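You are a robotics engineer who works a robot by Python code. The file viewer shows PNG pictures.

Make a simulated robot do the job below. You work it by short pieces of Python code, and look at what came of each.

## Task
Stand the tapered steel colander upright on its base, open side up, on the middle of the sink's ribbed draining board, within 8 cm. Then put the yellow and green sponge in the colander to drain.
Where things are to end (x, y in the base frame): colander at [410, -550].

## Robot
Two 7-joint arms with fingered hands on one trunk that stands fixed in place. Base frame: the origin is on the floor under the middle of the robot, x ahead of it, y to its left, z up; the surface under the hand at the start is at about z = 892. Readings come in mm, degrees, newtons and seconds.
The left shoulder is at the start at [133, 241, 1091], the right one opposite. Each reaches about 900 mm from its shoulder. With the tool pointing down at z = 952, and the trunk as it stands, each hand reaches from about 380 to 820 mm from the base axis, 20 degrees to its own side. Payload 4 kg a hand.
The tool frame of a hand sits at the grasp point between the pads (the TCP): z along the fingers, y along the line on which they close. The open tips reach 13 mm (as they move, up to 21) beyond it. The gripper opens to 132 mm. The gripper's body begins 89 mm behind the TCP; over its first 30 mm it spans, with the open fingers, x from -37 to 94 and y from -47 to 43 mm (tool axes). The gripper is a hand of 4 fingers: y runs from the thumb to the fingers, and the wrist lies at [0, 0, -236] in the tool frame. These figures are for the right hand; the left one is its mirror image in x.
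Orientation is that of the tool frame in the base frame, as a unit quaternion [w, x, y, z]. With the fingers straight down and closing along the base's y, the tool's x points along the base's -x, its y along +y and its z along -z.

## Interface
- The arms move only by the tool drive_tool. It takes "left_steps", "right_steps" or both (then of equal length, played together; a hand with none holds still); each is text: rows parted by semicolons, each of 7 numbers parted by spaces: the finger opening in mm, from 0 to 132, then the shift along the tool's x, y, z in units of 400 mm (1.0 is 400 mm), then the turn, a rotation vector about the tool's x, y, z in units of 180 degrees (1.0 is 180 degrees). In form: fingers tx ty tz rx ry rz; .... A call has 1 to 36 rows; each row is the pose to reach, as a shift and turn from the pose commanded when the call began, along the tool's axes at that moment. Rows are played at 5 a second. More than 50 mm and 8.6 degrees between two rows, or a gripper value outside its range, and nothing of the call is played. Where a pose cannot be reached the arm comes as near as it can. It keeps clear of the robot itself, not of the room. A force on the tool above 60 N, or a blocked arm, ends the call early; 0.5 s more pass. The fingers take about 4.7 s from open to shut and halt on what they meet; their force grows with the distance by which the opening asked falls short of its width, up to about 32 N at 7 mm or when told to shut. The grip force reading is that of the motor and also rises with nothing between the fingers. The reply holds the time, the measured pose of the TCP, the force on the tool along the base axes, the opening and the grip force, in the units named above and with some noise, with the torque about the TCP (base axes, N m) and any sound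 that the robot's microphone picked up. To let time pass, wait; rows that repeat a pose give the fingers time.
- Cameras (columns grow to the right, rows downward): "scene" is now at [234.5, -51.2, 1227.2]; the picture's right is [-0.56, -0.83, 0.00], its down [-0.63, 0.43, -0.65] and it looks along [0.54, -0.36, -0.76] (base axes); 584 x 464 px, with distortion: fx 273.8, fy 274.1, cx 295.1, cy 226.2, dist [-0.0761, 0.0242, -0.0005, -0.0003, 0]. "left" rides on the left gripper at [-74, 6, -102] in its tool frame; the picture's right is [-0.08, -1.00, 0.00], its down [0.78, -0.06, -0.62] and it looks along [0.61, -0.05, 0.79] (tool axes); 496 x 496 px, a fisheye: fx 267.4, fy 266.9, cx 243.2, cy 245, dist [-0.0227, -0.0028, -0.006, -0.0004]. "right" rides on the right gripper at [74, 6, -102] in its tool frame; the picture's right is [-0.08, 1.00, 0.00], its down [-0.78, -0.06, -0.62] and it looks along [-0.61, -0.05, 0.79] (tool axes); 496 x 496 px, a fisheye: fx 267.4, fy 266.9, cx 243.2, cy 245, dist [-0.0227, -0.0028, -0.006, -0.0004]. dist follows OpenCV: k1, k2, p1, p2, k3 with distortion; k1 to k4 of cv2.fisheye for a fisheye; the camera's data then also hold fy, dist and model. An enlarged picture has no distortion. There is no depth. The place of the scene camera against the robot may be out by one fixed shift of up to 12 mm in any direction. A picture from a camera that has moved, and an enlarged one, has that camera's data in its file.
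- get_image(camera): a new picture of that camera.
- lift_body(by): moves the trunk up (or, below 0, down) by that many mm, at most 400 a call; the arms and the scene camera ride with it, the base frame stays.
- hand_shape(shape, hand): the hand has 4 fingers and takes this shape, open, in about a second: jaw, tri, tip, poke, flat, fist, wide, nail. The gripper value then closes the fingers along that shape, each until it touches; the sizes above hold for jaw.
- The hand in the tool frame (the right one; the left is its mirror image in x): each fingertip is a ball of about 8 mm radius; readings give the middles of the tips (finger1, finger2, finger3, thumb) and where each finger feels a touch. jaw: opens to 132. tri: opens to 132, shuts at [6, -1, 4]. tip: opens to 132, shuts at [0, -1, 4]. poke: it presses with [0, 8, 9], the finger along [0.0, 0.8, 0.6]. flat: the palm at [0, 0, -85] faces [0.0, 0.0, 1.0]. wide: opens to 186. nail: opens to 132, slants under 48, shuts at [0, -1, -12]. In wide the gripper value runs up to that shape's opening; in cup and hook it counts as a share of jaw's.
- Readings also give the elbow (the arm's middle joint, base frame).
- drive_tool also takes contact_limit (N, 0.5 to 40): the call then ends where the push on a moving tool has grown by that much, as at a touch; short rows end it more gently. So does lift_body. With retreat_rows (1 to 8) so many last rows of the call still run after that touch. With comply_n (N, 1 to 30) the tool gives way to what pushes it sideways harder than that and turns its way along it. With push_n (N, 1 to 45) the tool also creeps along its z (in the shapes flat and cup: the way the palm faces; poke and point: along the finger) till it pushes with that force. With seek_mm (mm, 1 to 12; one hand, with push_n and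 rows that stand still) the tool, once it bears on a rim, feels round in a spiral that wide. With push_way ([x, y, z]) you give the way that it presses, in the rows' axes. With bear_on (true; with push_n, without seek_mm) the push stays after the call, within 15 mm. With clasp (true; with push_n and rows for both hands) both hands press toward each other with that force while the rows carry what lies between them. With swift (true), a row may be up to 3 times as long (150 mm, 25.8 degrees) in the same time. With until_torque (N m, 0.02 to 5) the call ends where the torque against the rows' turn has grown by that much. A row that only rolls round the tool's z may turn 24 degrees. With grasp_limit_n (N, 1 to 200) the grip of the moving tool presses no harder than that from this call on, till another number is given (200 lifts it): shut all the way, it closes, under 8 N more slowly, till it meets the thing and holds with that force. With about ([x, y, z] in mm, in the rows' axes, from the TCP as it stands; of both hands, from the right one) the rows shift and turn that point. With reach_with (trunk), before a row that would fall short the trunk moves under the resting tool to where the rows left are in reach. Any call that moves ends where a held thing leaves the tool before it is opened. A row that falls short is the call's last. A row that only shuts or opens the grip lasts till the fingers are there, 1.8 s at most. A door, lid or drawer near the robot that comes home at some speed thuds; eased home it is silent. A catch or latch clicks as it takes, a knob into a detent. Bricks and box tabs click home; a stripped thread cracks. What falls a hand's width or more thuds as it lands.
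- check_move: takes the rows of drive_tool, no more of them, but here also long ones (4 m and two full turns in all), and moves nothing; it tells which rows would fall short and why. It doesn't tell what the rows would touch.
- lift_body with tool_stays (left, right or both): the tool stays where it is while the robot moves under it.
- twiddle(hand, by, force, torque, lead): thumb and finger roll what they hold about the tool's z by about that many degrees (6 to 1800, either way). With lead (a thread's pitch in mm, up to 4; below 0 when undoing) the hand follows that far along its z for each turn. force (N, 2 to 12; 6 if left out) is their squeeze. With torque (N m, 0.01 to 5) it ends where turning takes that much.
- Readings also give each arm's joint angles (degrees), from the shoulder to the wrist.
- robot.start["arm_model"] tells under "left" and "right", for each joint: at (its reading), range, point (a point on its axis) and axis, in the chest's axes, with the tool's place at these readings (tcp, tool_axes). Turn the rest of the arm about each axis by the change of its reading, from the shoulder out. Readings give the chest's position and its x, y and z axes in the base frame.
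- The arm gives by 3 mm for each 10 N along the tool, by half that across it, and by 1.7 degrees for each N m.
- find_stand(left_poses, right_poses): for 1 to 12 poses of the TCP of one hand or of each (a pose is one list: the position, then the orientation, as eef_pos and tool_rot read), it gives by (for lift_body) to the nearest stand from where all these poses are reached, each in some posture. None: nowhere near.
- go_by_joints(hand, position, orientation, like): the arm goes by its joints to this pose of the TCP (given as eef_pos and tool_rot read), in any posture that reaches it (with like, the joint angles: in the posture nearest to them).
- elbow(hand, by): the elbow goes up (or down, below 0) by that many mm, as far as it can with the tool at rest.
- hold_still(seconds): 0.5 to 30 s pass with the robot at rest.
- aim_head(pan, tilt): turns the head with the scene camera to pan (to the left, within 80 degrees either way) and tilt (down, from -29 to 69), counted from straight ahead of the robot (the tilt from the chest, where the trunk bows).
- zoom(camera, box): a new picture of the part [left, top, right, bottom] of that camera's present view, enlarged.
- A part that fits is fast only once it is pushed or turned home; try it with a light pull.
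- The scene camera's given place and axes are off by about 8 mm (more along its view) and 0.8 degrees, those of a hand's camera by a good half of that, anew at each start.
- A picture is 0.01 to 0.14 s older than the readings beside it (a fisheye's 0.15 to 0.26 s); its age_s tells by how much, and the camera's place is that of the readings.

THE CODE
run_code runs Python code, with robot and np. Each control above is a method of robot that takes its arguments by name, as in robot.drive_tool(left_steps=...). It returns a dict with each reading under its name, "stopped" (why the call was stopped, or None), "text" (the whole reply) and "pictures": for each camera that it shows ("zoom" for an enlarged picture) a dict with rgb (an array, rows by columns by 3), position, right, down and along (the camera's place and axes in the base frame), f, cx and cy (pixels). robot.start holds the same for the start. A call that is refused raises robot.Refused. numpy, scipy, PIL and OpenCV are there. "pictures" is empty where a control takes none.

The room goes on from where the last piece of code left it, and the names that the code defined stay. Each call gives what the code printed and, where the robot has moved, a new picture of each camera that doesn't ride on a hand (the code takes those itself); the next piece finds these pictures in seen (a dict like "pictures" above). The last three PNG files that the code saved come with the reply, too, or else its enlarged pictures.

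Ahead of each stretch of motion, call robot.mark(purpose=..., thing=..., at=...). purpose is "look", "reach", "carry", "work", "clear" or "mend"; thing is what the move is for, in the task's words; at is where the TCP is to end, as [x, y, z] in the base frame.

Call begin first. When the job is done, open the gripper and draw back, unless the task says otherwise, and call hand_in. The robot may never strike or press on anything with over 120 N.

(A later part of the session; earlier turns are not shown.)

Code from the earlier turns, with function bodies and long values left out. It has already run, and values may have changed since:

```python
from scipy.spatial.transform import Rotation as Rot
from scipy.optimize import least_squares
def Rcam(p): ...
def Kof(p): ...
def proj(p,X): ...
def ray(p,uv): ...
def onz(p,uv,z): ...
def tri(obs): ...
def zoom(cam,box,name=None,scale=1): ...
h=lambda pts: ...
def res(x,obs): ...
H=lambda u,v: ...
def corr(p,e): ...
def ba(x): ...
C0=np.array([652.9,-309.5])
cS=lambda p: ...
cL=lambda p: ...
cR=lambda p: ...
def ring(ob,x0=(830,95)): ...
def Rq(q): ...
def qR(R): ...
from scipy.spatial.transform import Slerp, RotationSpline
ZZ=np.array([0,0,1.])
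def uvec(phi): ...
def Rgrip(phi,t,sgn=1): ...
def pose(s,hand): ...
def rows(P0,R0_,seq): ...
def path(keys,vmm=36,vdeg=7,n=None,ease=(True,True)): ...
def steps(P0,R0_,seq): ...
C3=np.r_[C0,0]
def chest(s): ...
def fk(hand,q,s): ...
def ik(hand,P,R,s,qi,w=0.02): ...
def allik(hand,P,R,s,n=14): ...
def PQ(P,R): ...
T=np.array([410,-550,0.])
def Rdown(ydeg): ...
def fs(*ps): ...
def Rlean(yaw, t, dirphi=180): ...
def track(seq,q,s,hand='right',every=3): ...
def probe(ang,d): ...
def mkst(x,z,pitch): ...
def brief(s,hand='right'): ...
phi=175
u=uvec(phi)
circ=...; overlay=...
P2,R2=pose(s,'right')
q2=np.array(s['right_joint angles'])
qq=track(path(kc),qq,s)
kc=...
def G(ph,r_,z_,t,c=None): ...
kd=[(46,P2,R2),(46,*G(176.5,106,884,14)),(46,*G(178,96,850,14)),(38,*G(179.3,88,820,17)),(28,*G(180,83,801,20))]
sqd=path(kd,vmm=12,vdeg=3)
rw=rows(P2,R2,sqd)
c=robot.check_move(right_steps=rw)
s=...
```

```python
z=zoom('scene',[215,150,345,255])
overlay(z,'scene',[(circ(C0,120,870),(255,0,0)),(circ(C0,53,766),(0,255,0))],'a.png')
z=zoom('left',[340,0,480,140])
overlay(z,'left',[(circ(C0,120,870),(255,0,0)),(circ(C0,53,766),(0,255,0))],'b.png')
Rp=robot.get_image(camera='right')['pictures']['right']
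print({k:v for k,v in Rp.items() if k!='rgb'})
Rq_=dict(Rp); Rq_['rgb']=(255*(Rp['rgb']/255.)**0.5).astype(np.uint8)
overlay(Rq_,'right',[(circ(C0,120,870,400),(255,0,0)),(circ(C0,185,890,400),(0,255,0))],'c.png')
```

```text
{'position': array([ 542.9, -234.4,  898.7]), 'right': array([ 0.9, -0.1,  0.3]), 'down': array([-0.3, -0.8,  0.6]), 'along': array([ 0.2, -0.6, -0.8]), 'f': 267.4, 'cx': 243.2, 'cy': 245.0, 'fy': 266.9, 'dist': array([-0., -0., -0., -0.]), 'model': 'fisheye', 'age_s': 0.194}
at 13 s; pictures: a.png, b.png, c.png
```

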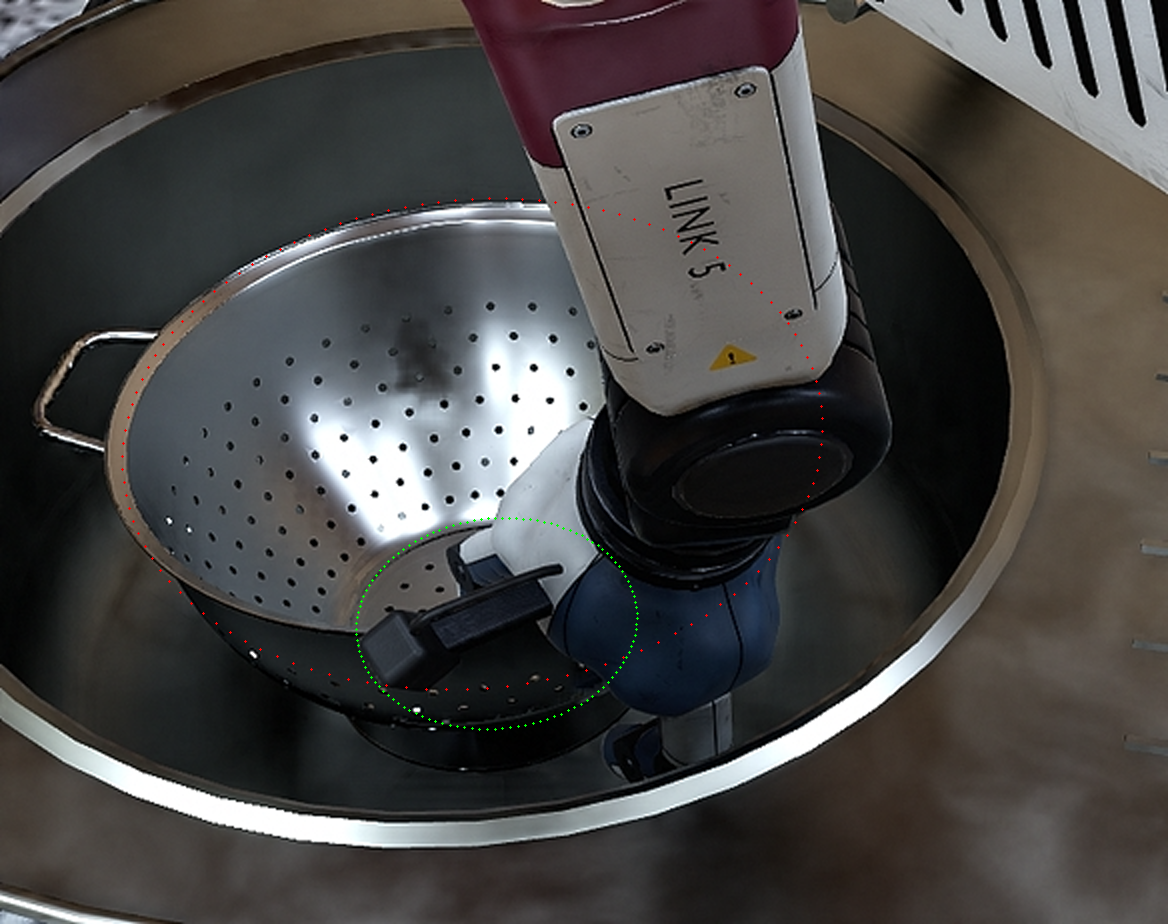

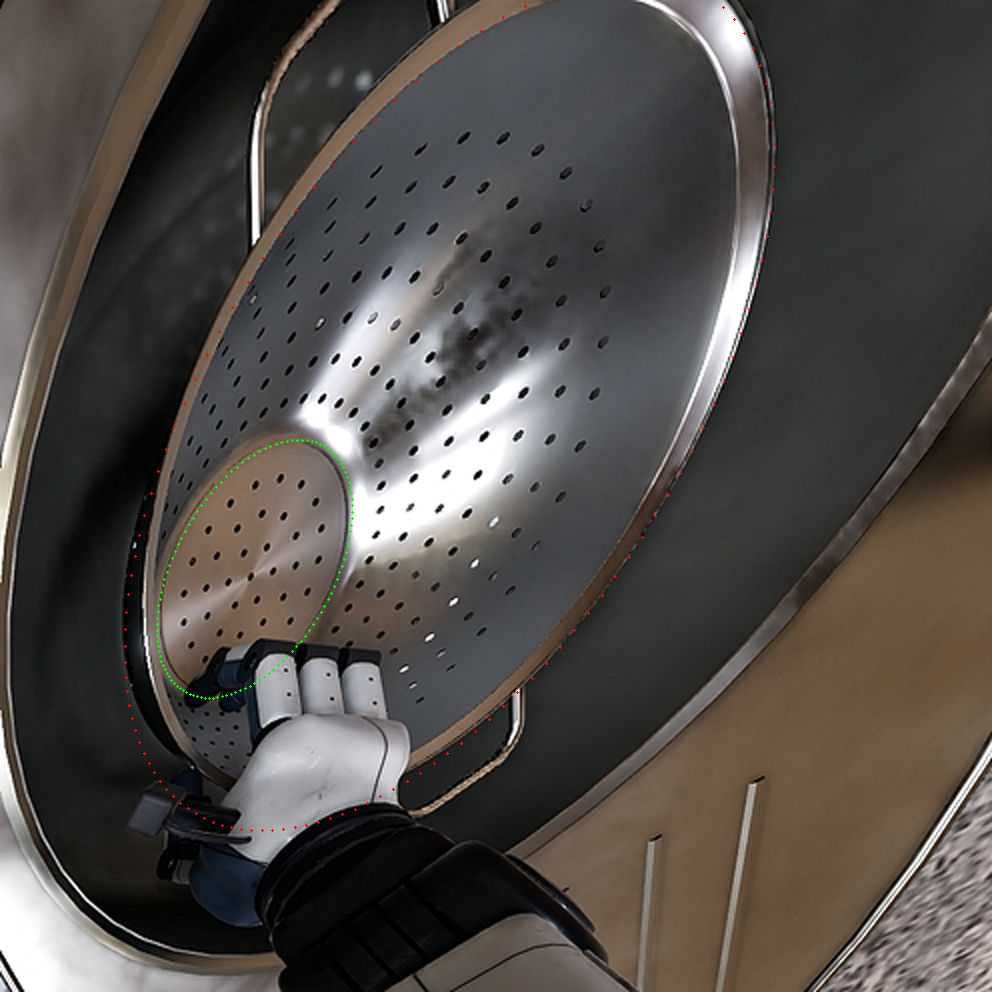

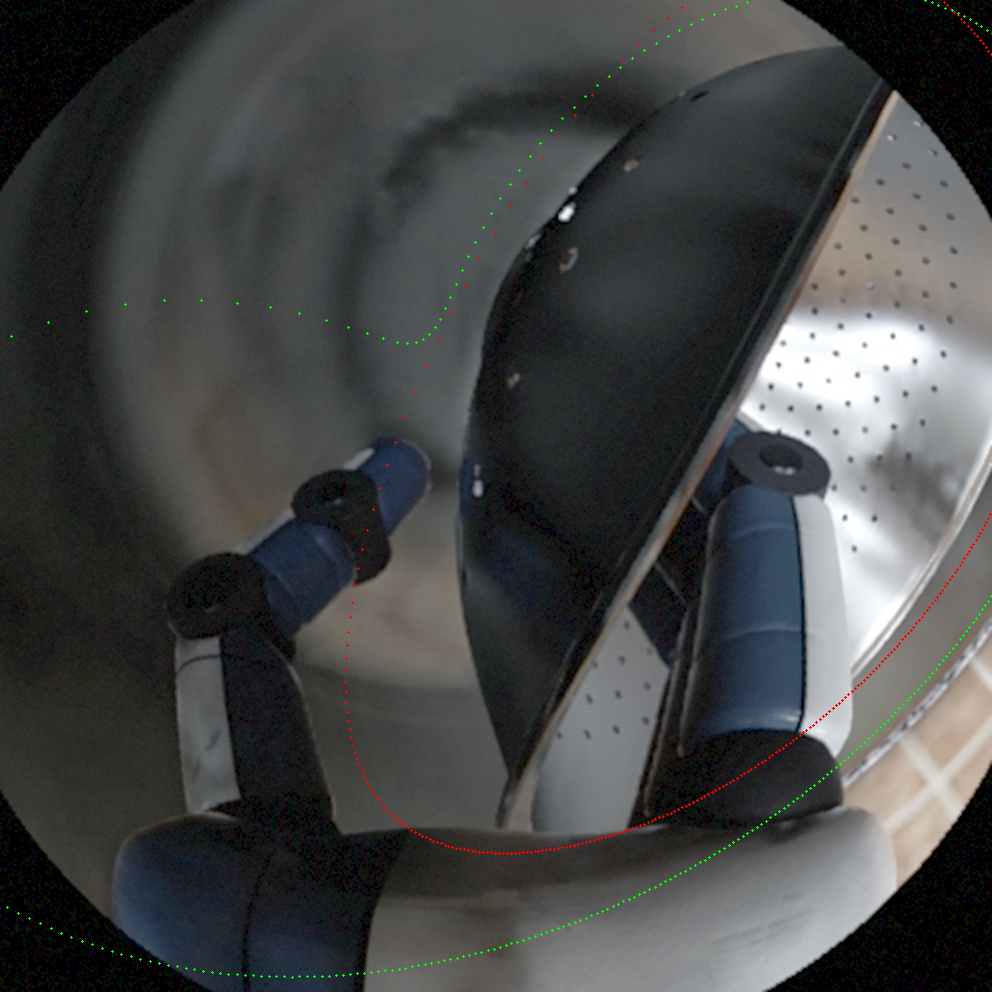

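```python
za=zoom('scene',[215,150,345,255]); zb=zoom('left',[340,0,480,140])
def axis(x): return Rot.from_rotvec(np.radians([x[3],x[4],0])).as_matrix()
def rimres(x,ob,R_=120,dz=0):
    n=axis(x)[:,2]; c=x[:3]+n*dz; out=[]
    for p,uv in ob:
        a=np.linspace(0,2*np.pi,1440); Xc=c+(axis(x)@np.array([R_*np.cos(a),R_*np.sin(a),0*a])).T
        for d in ray(p,uv):
            V=Xc-p['position']; dist=np.linalg.norm(np.cross(V,d),axis=1); i=np.argmin(dist)
            tg=np.cross(n,Xc[i]-c); m=np.cross(tg,d); m/=np.linalg.norm(m); out.append(V[i]@m)
    return np.array(out)
ob=[(cS(za),h([(105,455),(160,332),(300,240),(480,202),(180,578),(345,632)])),(cL(zb),h([(776,150),(143,600),(255,245),(445,22),(520,688),(412,768),(655,510),(190,758)])),(cR(Rp),h([(888,90),(740,390),(620,590),(505,800),(855,675),(930,585),(990,475)]))]
def f(x):
    bc=x[:3]-axis(x)[:,2]*104.5; p=cL(zb)
    return np.r_[rimres(x,ob),np.cross(bc-p['position'],ray(p,H(251,576))[0])]
r=least_squares(f,[660,-310,872,0,5],diff_step=None); xc=r.x; print(xc,r.fun)
n=axis(xc)[:,2]; print('axis',n.round(3).tolist(),'bottom',xc[:3]-104.5*n)
P3,R3=pose(s,'right')
for a in (140,160,170,180,190,200,220):
    print(a,[R3.T@(xc[:3]+axis(xc)@(uvec(a)*rr_+ZZ*(zz-870))-P3) for rr_,zz in ((120,870),(94.2,814),(88.3,802.6),(80.7,792.5),(72.9,782.6))])
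print(s['text'])
```

```text
[ 664.8 -309.1  871.8    1.     5.8] [ 0.7 -0.3  0.   0.3  0.4 -0.8  0.2  0.5 -0.5 -1.3  0.2 -0.6 -1.2 -0.4
  0.1 -0.1  0.1 -0.1 -0.4  1.1 -0.4 -0.5 -0.1 -0. ]
axis [0.101, -0.017, 0.995] bottom [ 654.2 -307.3  767.9]
140 [array([ 77.4,  29.1, -74.2]), array([ 61.8,  22.2, -15. ]), array([58.2, 21.2, -2.7]), array([53.5, 21.9,  9. ]), array([48.6, 22.9, 20.6])]
160 [array([ 41.4,  10. , -82.8]), array([ 33.5,   7.2, -21.7]), array([31.7,  7.2, -9. ]), array([29.2,  9.1,  3.2]), array([26.7, 11.3, 15.4])]
170 [array([ 21.2,   5. , -84.9]), array([ 17.7,   3.2, -23.3]), array([ 16.8,   3.4, -10.5]), array([15.7,  5.7,  1.9]), array([14.5,  8.3, 14.1])]
180 [array([  0.4,   3.1, -85.4]), array([  1.3,   1.8, -23.7]), array([  1.5,   2.1, -10.9]), array([1.7, 4.5, 1.5]), array([ 1.8,  7.2, 13.8])]
190 [array([-20.5,   4.6, -84.2]), array([-15.1,   2.9, -22.8]), array([-13.8,   3.1, -10.1]), array([-12.4,   5.5,   2.3]), array([-10.8,   8. ,  14.5])]
200 [array([-40.7,   9.3, -81.6]), array([-30.9,   6.6, -20.7]), array([-28.7,   6.6,  -8.1]), array([-25.9,   8.6,   4.1]), array([-23.1,  10.9,  16.1])]
220 [array([-76.8,  27.7, -71.9]), array([-59.3,  21. , -13.1]), array([-55.3,  20.1,  -1. ]), array([-50.2,  21. ,  10.6]), array([-45.1,  22. ,  22. ])]
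clock: 12.8
left_eef_pos: [459.4, -23.9, 1180.6]
left_tool_rot: [0.0, 0.0, 1.0, 0.0]
left_ft_force: [0.1, 0.1, 0.0]
left_torque: [-0.04, -0.01, 0.0]
left_gripper_width: 131.8
left_grip_force: 0.1
left_shape: jaw
left_fingertips: [[-24.0, 74.5, 5.0], [-0.1, 74.1, 5.1], [23.3, 74.0, 4.8], [-0.8, -75.3, 4.1]]
left_joint angles: [120.3, 9.3, 69.7, 93.3, 120.0, 75.4, -15.3]
left_elbow: [353.3, 269.4, 1481.5]
right_eef_pos: [571.9, -309.5, 802.8]
right_tool_rot: [0.124, 0.695, 0.697, 0.124]
right_ft_force: [0.3, -0.4, -0.1]
right_torque: [0.02, 0.01, 0.01]
right_gripper_width: 28.7
right_grip_force: 0.0
right_shape: jaw
right_fingertips: [[22.8, 21.7, 4.5], [0.0, 21.6, 4.4], [-22.6, 22.0, 5.5], [-0.6, -22.0, 2.9]]
right_joint angles: [94.0, -5.9, -18.9, 83.4, 121.2, -19.2, -111.9]
right_elbow: [394.9, -215.2, 1311.8]
right joints allow a turn about the tool's z of: [340.0, -40.0]
trunk travel left (down, up): [-328.0, 23.0]
chest position: [29.6, 0.0, 1318.0]
chest axes: [[1.0, 0.0, -0.0004], [0.0, 1.0, 0.0], [0.0004, 0.0, 1.0]]
head pan, tilt: [-34.0, 49.8]
at 13 s; pictures: 195_zoom.png, 196_zoom.png
```

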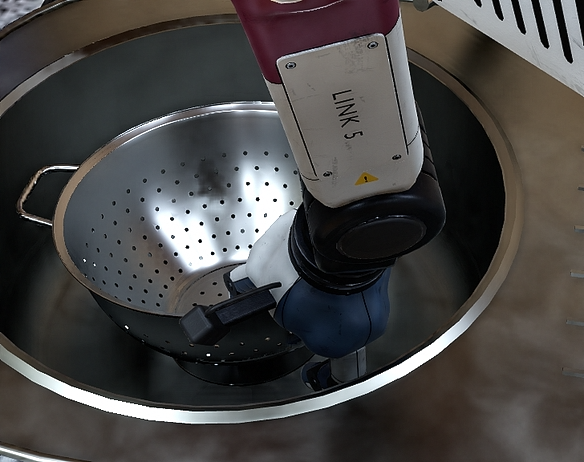

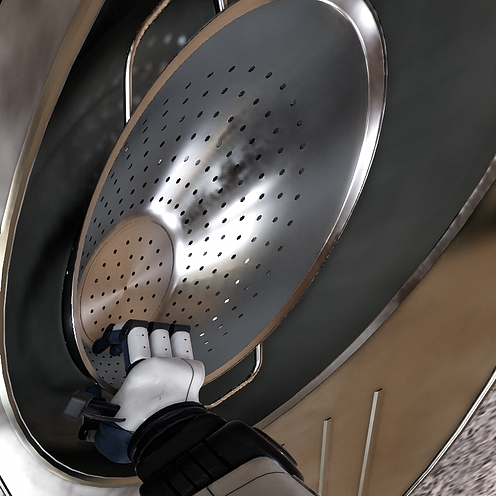

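```python
s=robot.drive_tool(right_steps='0 0 0 0 0 0 0; 0 0 0 0 0 0 0'); brief(s)
def pics(x=None):
    global za,zb,Rp
    Rp=robot.get_image(camera='right')['pictures']['right']
    Rq_=dict(Rp); Rq_['rgb']=(255*(Rp['rgb']/255.)**0.6).astype(np.uint8)
    za=zoom('scene',[215,150,345,255]); zb=zoom('left',[340,0,480,140])
    sets=model(x)
    overlay(za,'scene',sets,'a.png'); overlay(zb,'left',sets,'b.png'); overlay(Rq_,'right',sets,'c.png')
def model(x):
    A=axis(x); return [(x[:3]+circ((0,0),120,0,240)@A.T,(255,0,0)),(x[:3]+circ((0,0),53,-104)@A.T,(0,255,0))]
pics(xc)
```

```text
stopped: None | clock 14.6
  eef_pos [573.4, -308.6, 803.8]
  tool_rot [0.126, 0.695, 0.697, 0.125]
  ft_force [1.7, 0.3, 2.0]
  torque [0.0, -0.23, -0.01]
  gripper_width 3.6
  grip_force 31.5
  fingertips [[22.9, 7.0, 3.7], [0.0, 5.5, 4.2], [-23.4, 9.3, 5.7], [-0.3, -9.9, 2.6]]
  joint angles [93.9, -6.3, -19.3, 83.6, 122.1, -19.7, -112.4]
  elbow [392.2, -217.3, 1312.1]
  left_mean force [-0.25, 0.0, -0.21]
  right_mean force [0.41, 0.2, 0.5]
  right_touch [[25.7, 3.8, 10.0], [0.7, 1.2, 6.2], [-23.5, 4.9, 6.7], [-0.2, -3.6, 1.5]]
  right joints allow a turn about the tool's z of [340.0, -40.0]
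  chest [29.6, 0.1, 1318.0]
at 15 s; pictures: scene, a.png, b.png, c.png
```

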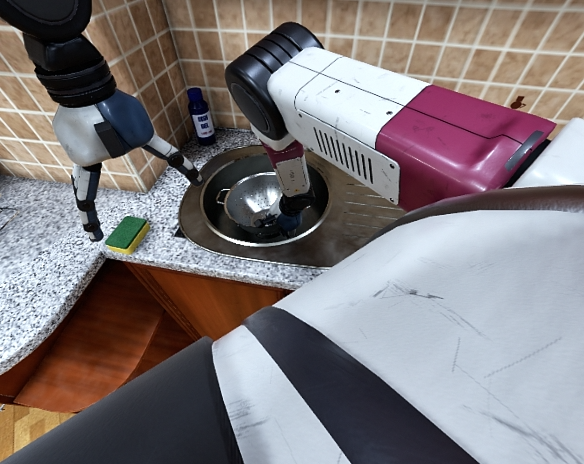

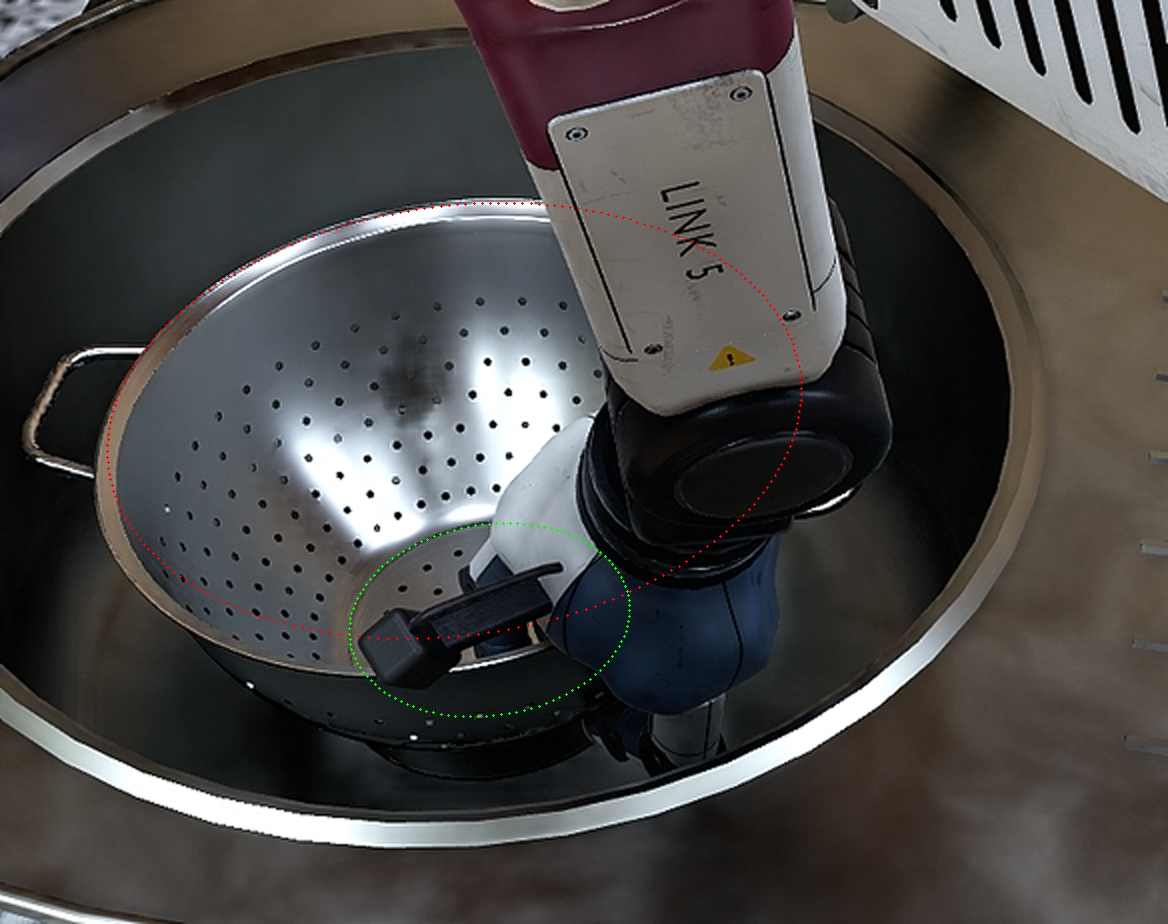

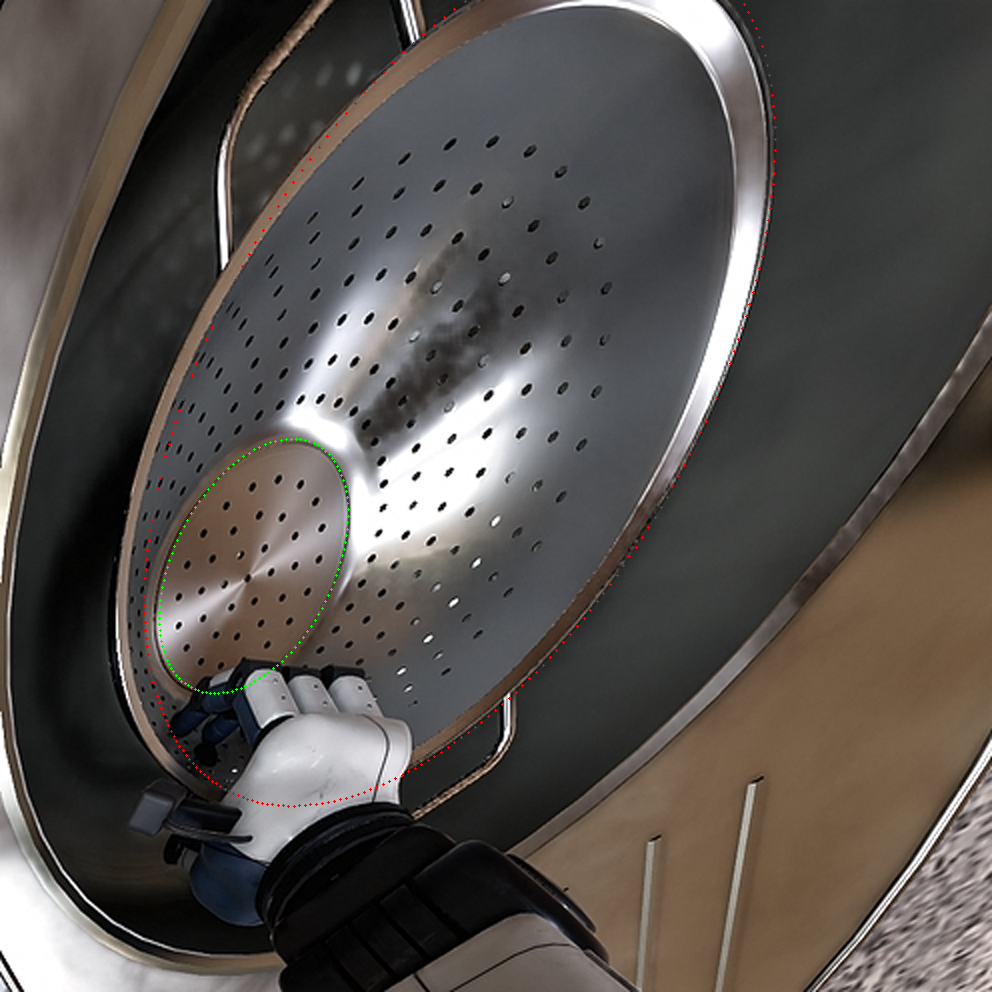

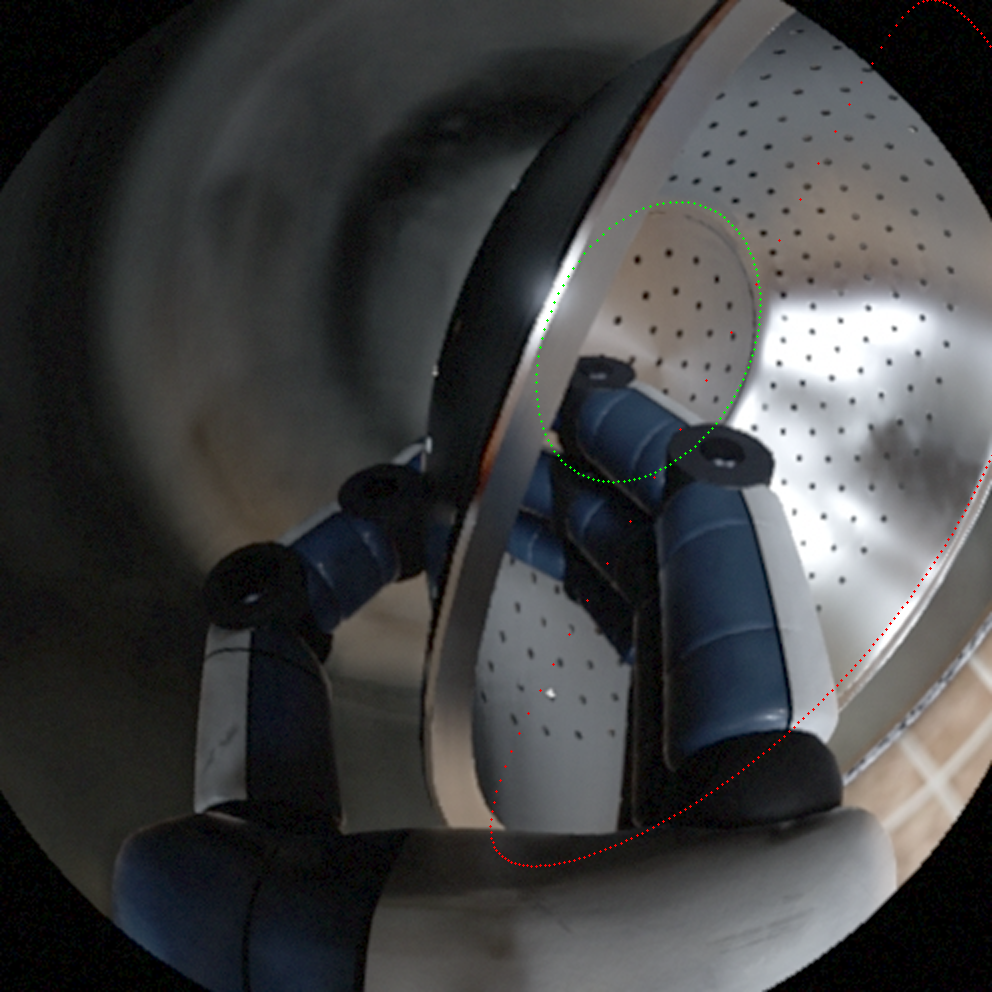

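```python
P3,R3=pose(s,'right')
kl=[(0,P3,R3),(0,np.array([570,-308,835.]),Rgrip(181,25,1)),(0,np.array([563,-306,875.]),Rgrip(183,30,1)),(0,np.array([550,-304,925.]),Rgrip(185,31,1)),(0,np.array([535,-308,982.]),Rgrip(186,31,1))]
sq=path(kl,vmm=20,vdeg=3); print(steps(P3,R3,sq))
rw=rows(P3,R3,sq); c=robot.check_move(right_steps=rw); print(c['text'])
if c['text'].startswith('every'):
    robot.mark(purpose='carry',thing='colander',at=[328,-558,946])
    s=robot.drive_tool(right_steps=rw); brief(s)
    P4,R4=pose(s,'right')
    xg=np.r_[P4-uvec(186)*82+ZZ*68,0,0]
    Rp=robot.get_image(camera='right')['pictures']['right']
    za=zoom('scene',[190,110,360,255]); zb=robot.get_image(camera='left')['pictures']['left']
    overlay(za,'scene',model(xg),'a.png'); overlay(zb,'left',model(xg),'b.png'); overlay(Rp,'right',model(xg),'c.png')
```

```text
(12, np.float64(18.2), np.float64(2.6))
every row is in reach
right fingertips at the last pose, as now bent (base frame): [[540.0, -285.0, 981.0], [541.0, -308.0, 980.0], [547.0, -330.0, 981.0], [527.0, -309.0, 973.0]]
stopped: None | clock 17.4
  eef_pos [534.1, -308.8, 979.3]
  tool_rot [0.175, 0.646, 0.717, 0.194]
  ft_force [0.3, -1.0, -2.3]
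  torque [-0.03, 0.26, -0.05]
  gripper_width 3.1
  grip_force 31.8
  fingertips [[22.8, 7.9, 4.5], [0.0, 5.5, 4.2], [-23.1, 7.8, 4.7], [0.8, -9.1, 1.9]]
  joint angles [120.6, -12.0, -23.2, 117.3, 133.4, -37.3, -132.9]
  elbow [354.4, -180.6, 1464.5]
  right_touch [[25.4, 2.9, 5.2], [0.1, -0.7, 4.9], [-24.1, 3.1, 4.5], [-0.3, -3.2, 1.8]]
  right joints allow a turn about the tool's z of [350.0, -10.0]
  chest [29.9, -0.2, 1317.9]
at 17 s; pictures: scene, a.png, b.png, c.png
```

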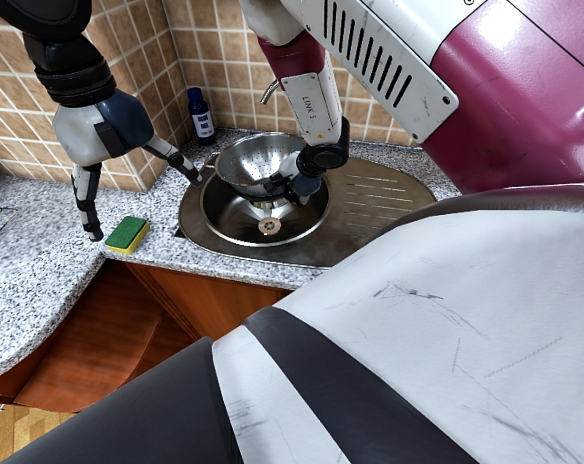

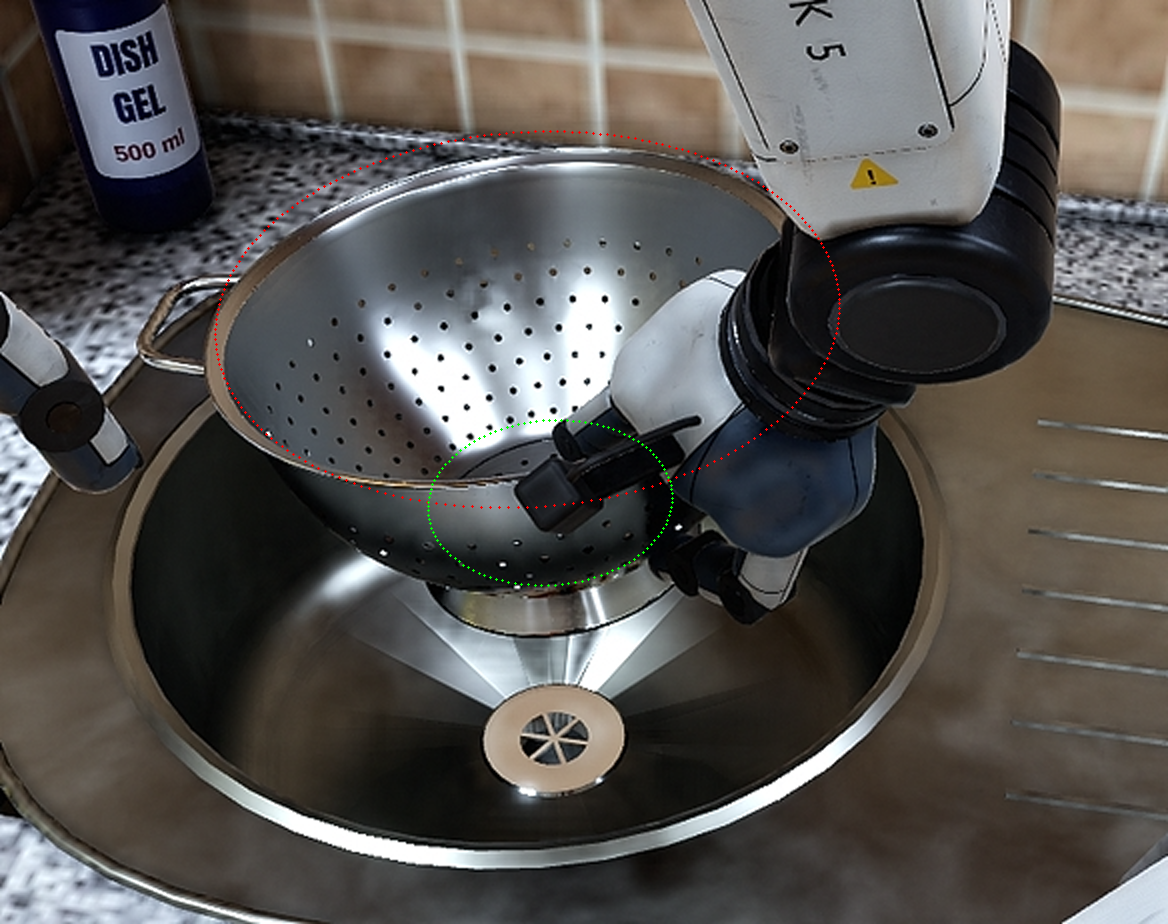

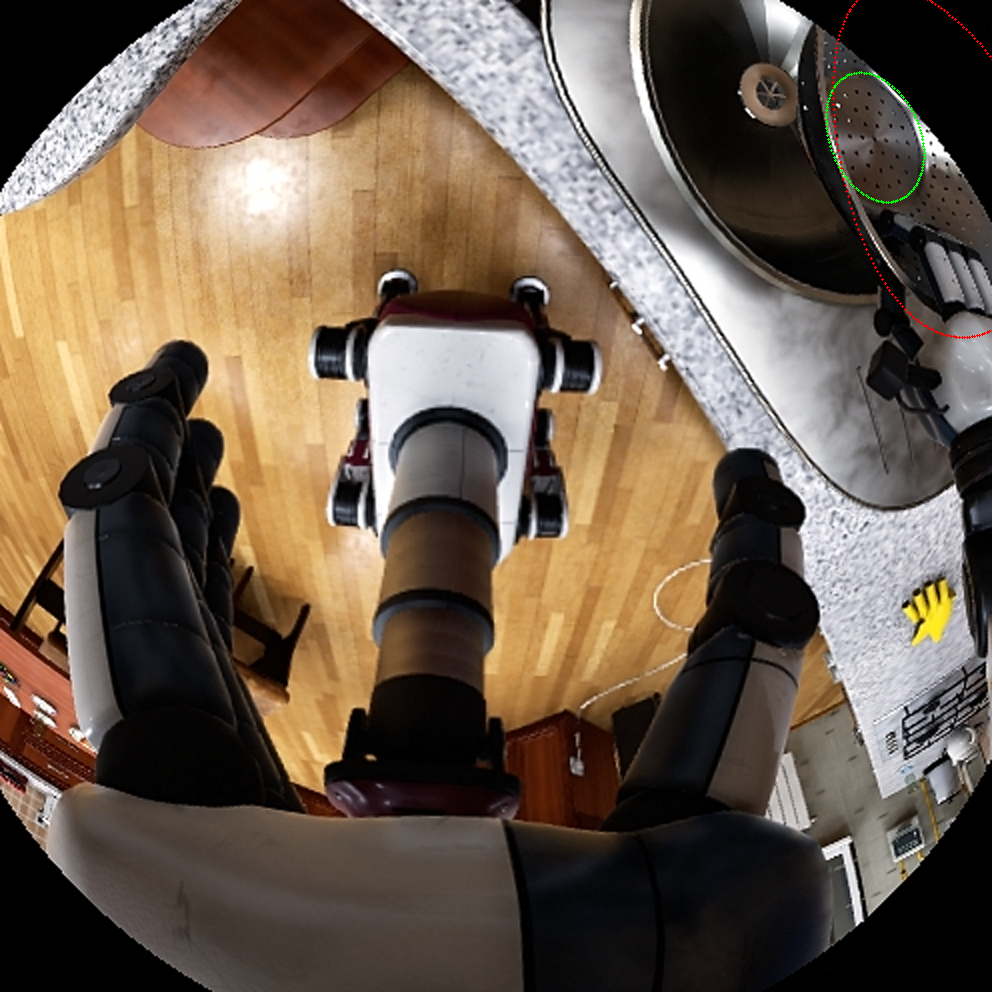

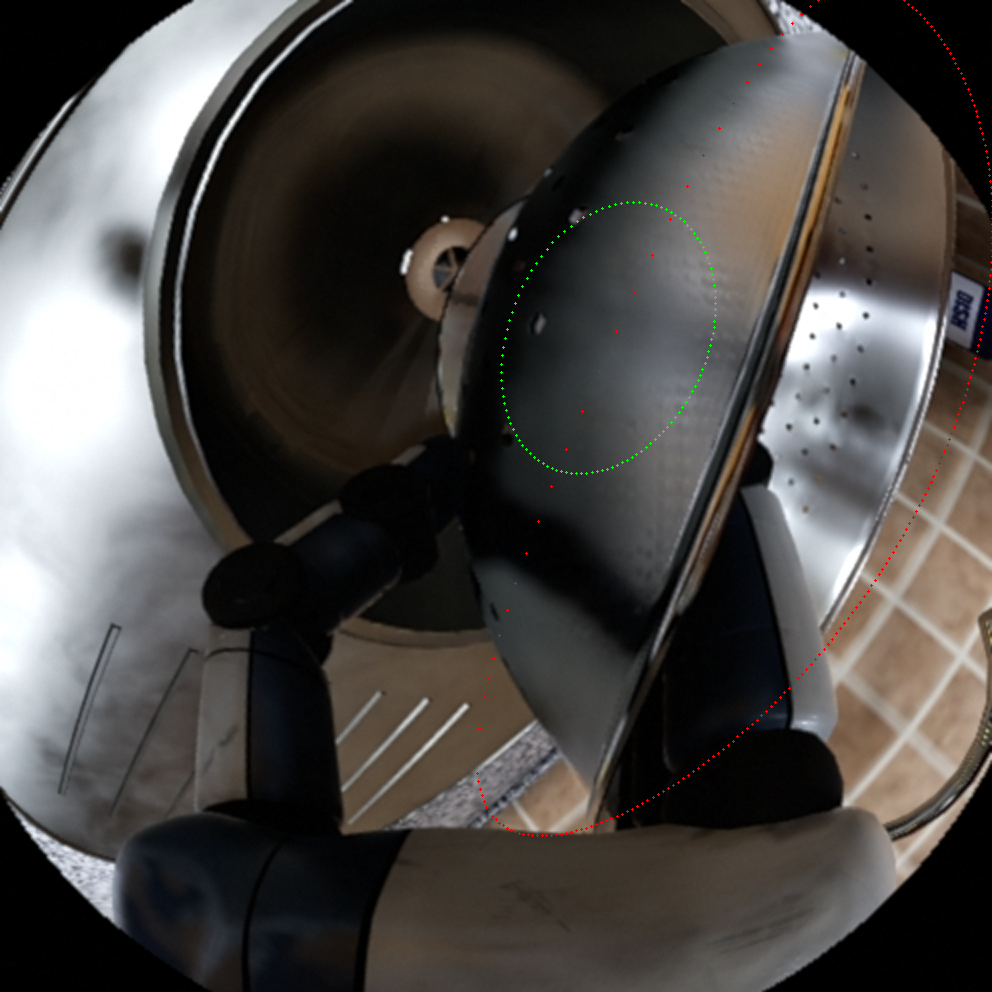

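```python
ob=[(cS(za),h([(205,365),(240,274),(400,180),(600,147),(745,182),(270,455),(450,489)])),(cL(zb),h([(813,60),(835,160),(880,255)])),(cR(Rp),h([(856,60),(790,290),(690,570),(598,800),(955,220),(930,420),(868,560)]))]
r=least_squares(lambda x:rimres(x,ob),xg+np.array([0,0,0,0,5.])); xc=r.x; print(xc,r.fun)
n=axis(xc)[:,2]; nt=R4.T@n; ct=R4.T@(xc[:3]-P4); print('axis in tool',nt.round(3).tolist(),np.degrees(np.arctan2(nt[1],-nt[2])),'centre in tool',ct)
fo=[(cS(za),h([(432,590),(470,623),(550,636),(620,622),(668,590)])),(cR(Rp),h([(437,370),(455,280),(495,220),(448,425)]))]
r=least_squares(lambda y:rimres(xc,fo,y[0],y[1]),[65,-120]); print('foot',r.x,r.fun); foot=r.x
print('foot centre',xc[:3]+n*foot[1])
```

```text
[ 624.8 -294.  1044.5   -3.2    7. ] [-1.6  0.8 -0.3 -0.2 -1.  -1.1  0.1  1.4  0.5 -0.2 -1.  -0.1  0.   0.1
 -1.6  2.4 -0.4]
axis in tool [0.042, 0.61, -0.791] 37.61243338543879 centre in tool [  5.2 112.1 -10. ]
foot [  61.7 -123.7] [-0.6 -0.7 -0.2  0.9  0.1  1.2 -0.7 -2.2  2.2]
foot centre [ 609.7 -300.9  921.9]
at 17 s; pictures: none, as the robot has not moved
```

```python
ax_=np.cross(n,ZZ); Rlev=Rot.from_rotvec(ax_/np.linalg.norm(ax_)*np.arccos(n[2])).as_matrix()@R4
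def Rz(a): return Rot.from_rotvec([0,0,np.radians(a)]).as_matrix()
def hold(cen,R): return np.array(cen,float)-R@ct,R
ok=None
for dy in (0,-6,6,-12,12):
    Rf=Rz(dy)@Rlev; Rm=Slerp([0,1],Rot.from_matrix([R4,Rf]))(0.5).as_matrix()
    kc=[(0,P4,R4),(0,*hold((520,-400,1052),Rm)),(0,*hold((422,-535,1050),Rf)),(0,*hold((410,-550,1029),Rf))]
    sq=path(kc,vmm=28,vdeg=3); rw=rows(P4,R4,sq)
    c=robot.check_move(right_steps=rows(P4,R4,sq+[(0,*hold((410,-550,1008),Rf))])); print(dy,steps(P4,R4,sq),c['text'].split('\n')[0])
    if c['text'].startswith('every'): ok=dy; break
track(sq,np.array(s['right_joint angles']),s)
if ok is not None:
    robot.mark(purpose='carry',thing='colander',at=[float(v) for v in hold((410,-550,1017),Rf)[0]])
    s=robot.drive_tool(right_steps=rw); brief(s); print(sq[-1][1])
    P5,R5=pose(s,'right'); n5=R5@nt
    xg=np.r_[P5+R5@ct,-np.degrees(n5[1]),np.degrees(n5[0])]; print(xg)
    Rp=robot.get_image(camera='right')['pictures']['right']
    za=zoom('scene',[310,120,480,265]); zb=zoom('left',[390,130,496,290])
    sets=model(xg)+[(xg[:3]+circ((0,0),foot[0],foot[1])@axis(xg).T,(255,255,0))]
    overlay(za,'scene',sets,'a.png'); overlay(zb,'left',sets,'b.png'); overlay(Rp,'right',sets,'c.png')
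```

```text
0 (14, np.float64(29.9), np.float64(0.7)) every row is in reach
0 [ 527.2 -315.   979.6] [ 120.1  -11.4  -24.1  118.2  133.7  -39.  -134.2] 0.0 elb [ 357.1 -186.  1463.6] wr [ 407.9 -327.7 1183.2]
3 [ 473.3 -367.9  980.9] [ 118.3   -5.   -31.2  125.5  133.5  -51.4 -143.7] 0.0 elb [ 364.7 -227.5 1457.2] wr [ 347.5 -383.5 1180.3]
6 [ 418.9 -431.5  980.9] [ 115.6    6.   -39.8  127.8  127.5  -62.4 -151.6] 0.0 elb [ 366.2 -296.8 1442.8] wr [ 286.3 -450.2 1175.7]
9 [ 368.9 -504.4  978.2] [ 112.5   18.8  -48.5  123.2  118.2  -70.7 -155.3] 0.0 elb [ 351.  -373.7 1420.5] wr [ 230.3 -525.9 1168.4]
12 [ 331.7 -556.3  961. ] [ 108.4   29.   -51.5  115.8  113.4  -75.3 -156.9] 0.0 elb [ 329.7 -428.9 1390.5] wr [ 189.1 -579.6 1148. ]
13 [ 328.  -560.8  952.5] [ 107.1   30.4  -50.7  114.4  113.6  -75.3 -157.3] 0.0 elb [ 327.2 -435.4 1382.6] wr [ 185.4 -584.1 1139.5]
stopped: None | clock 20.6
  eef_pos [328.0, -559.8, 952.1]
  tool_rot [0.204, 0.637, 0.699, 0.255]
  ft_force [-0.4, 0.1, -3.7]
  torque [-0.01, 0.26, -0.01]
  gripper_width 3.2
  grip_force 32.2
  fingertips [[24.2, 7.6, 3.7], [-0.3, 5.1, 4.7], [-23.1, 7.8, 4.7], [0.8, -9.1, 1.9]]
  joint angles [106.5, 30.4, -50.4, 114.6, 114.4, -76.1, -157.9]
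  elbow [328.2, -433.4, 1381.8]
  right_touch [[25.8, 2.2, 5.4], [0.0, -0.6, 3.6], [-23.7, 3.1, 5.3], [0.4, -3.3, 1.9]]
  right joints allow a turn about the tool's z of [340.0, -40.0]
  chest [29.7, -0.4, 1317.8]
[ 328.  -560.8  952.5]
[ 409.4 -548.9 1029.2   -0.1   -0.4]
at 21 s; pictures: scene, a.png, b.png, c.png
```

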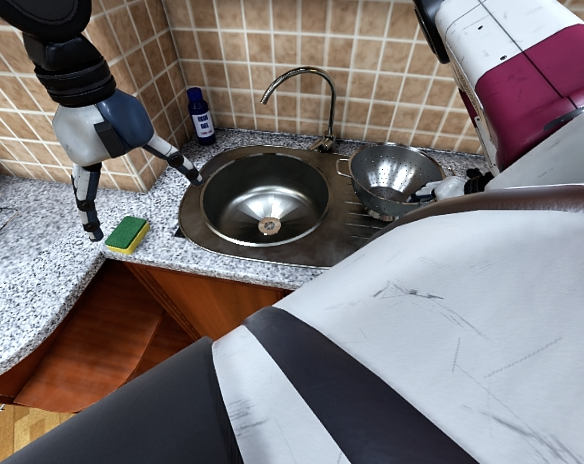

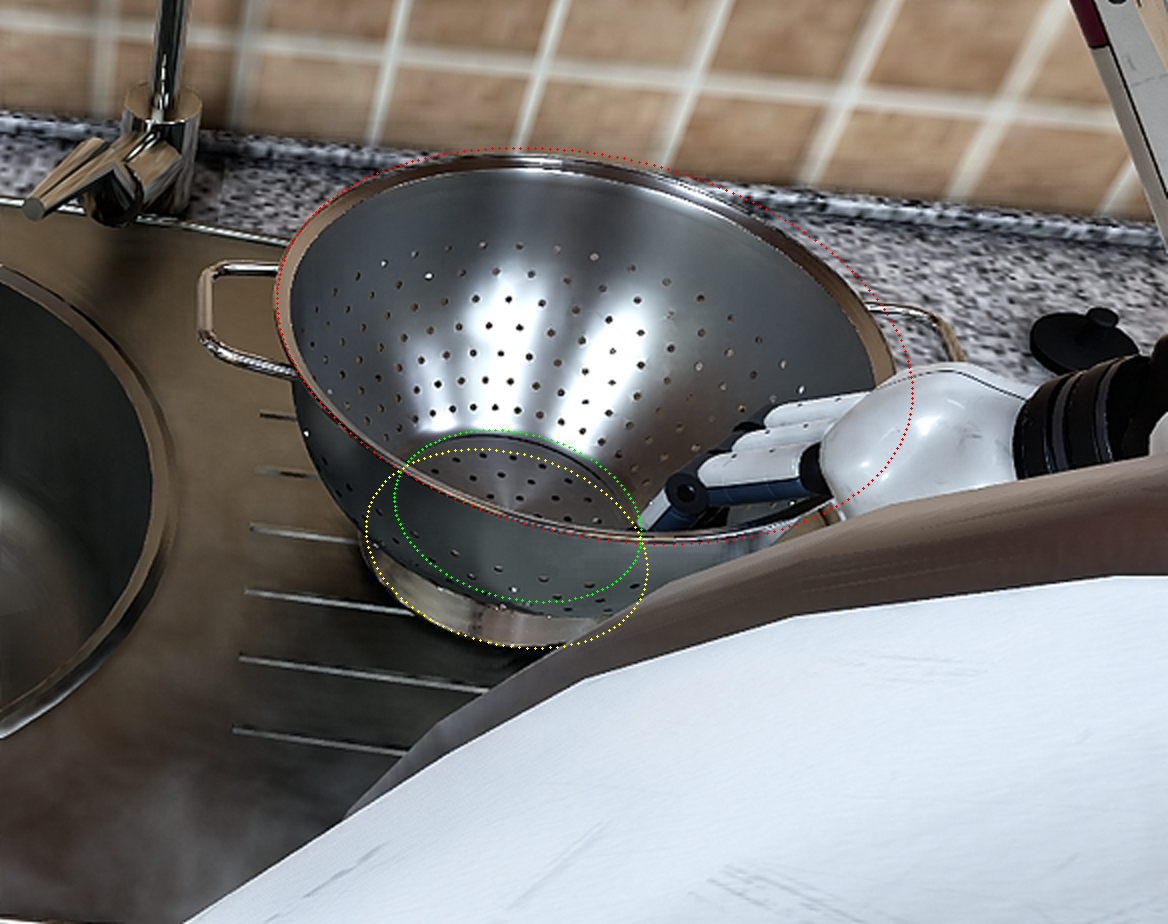

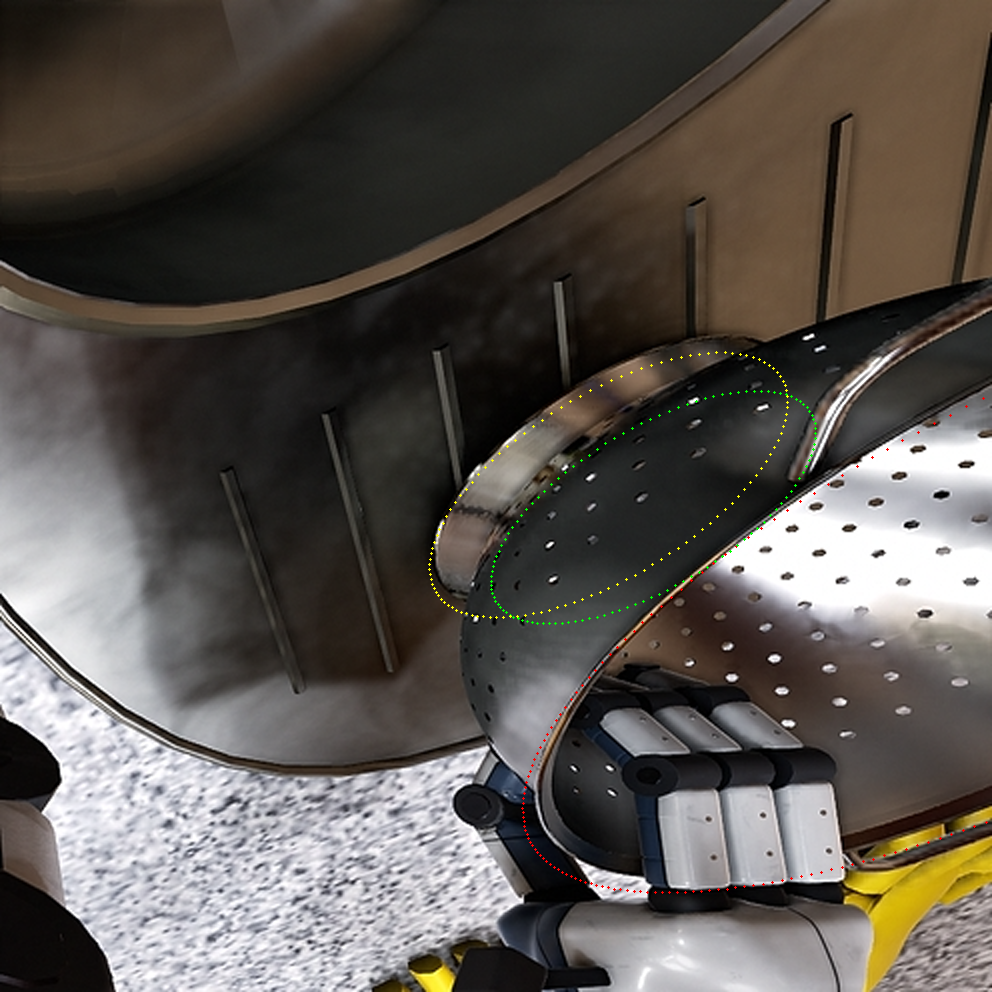

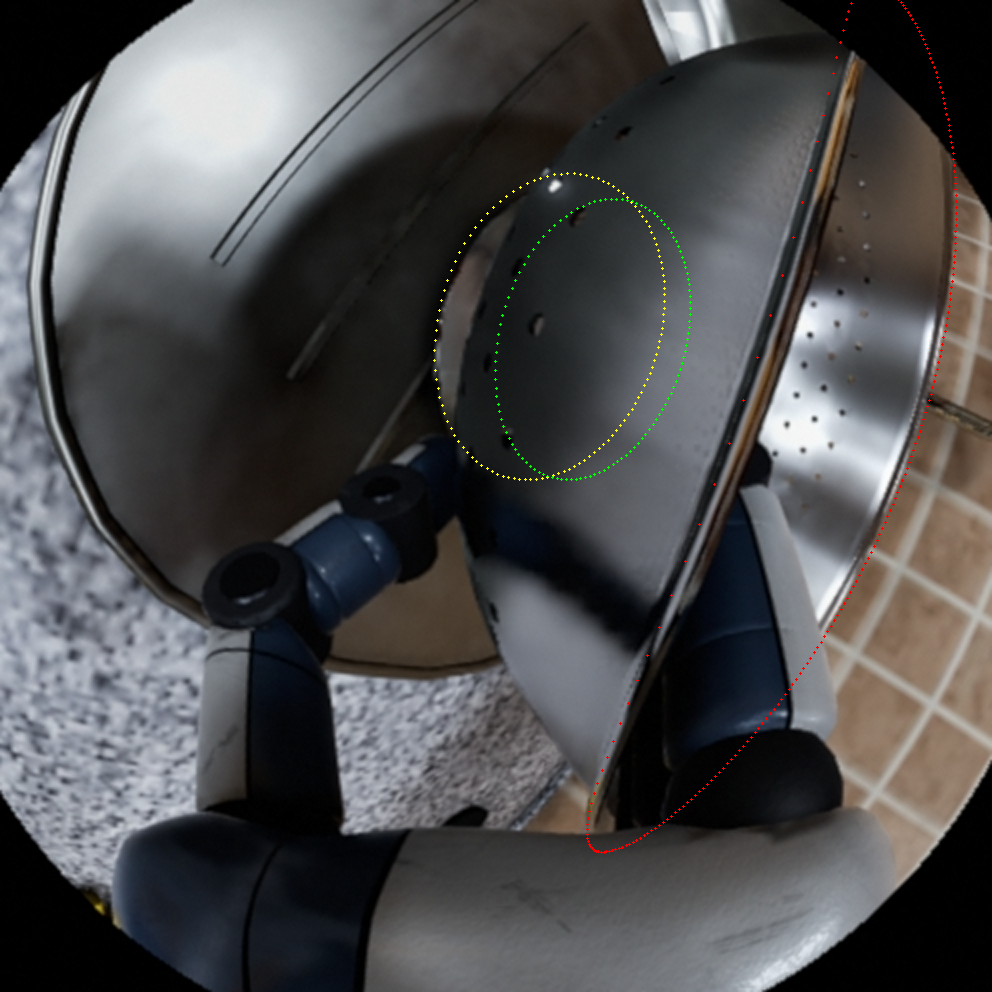

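```python
sq=[(0,P5-ZZ*d,R5) for d in (3,6,9,11,13,15,17,19,21,23)]
s=robot.drive_tool(right_steps=rows(P5,R5,sq),contact_limit=3.5); brief(s)
P6,R6=pose(s,'right'); n5=R6@nt
xg=np.r_[P6+R6@ct,-np.degrees(n5[1]),np.degrees(n5[0])]; print(xg)
def pics2(xg):
    global Rp,za,zb
    Rp=robot.get_image(camera='right')['pictures']['right']
    za=zoom('scene',[310,120,480,265]); zb=zoom('left',[390,130,496,290])
    sets=model(xg)+[(xg[:3]+circ((0,0),foot[0],foot[1])@axis(xg).T,(255,255,0))]
    overlay(za,'scene',sets,'a.png'); overlay(zb,'left',sets,'b.png'); overlay(Rp,'right',sets,'c.png')
pics2(xg)
```

```text
stopped: stopped in row 5 (right hand): the force on the tool changed by as much as was asked; the commanded pose now lies on the row's line, as far along as the tool got | clock 22.1
  eef_pos [328.0, -561.1, 942.5]
  tool_rot [0.206, 0.636, 0.699, 0.254]
  ft_force [-0.5, -0.8, -1.7]
  torque [-0.08, 0.24, 0.0]
  gripper_width 3.3
  grip_force 31.9
  fingertips [[24.2, 7.6, 3.7], [-0.3, 5.1, 4.7], [-23.1, 7.8, 4.7], [0.3, -9.9, 1.3]]
  joint angles [105.6, 31.2, -49.1, 113.8, 115.1, -75.6, -158.5]
  elbow [326.0, -438.3, 1375.0]
  right_touch [[24.5, 1.6, 4.8], [-0.1, 0.4, 3.8], [-23.9, 3.3, 5.2], [0.1, -3.1, 1.7]]
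  right joints allow a turn about the tool's z of [340.0, -50.0]
  stopped in row 5 (right hand) the force on the tool changed by as much as was asked; the commanded pose now lies on the row's line, as far along as the tool got
  chest [29.6, -0.1, 1317.8]
[ 409.3 -549.9 1019.7   -0.3   -0.6]
at 22 s; pictures: scene, a.png, b.png, c.png
```

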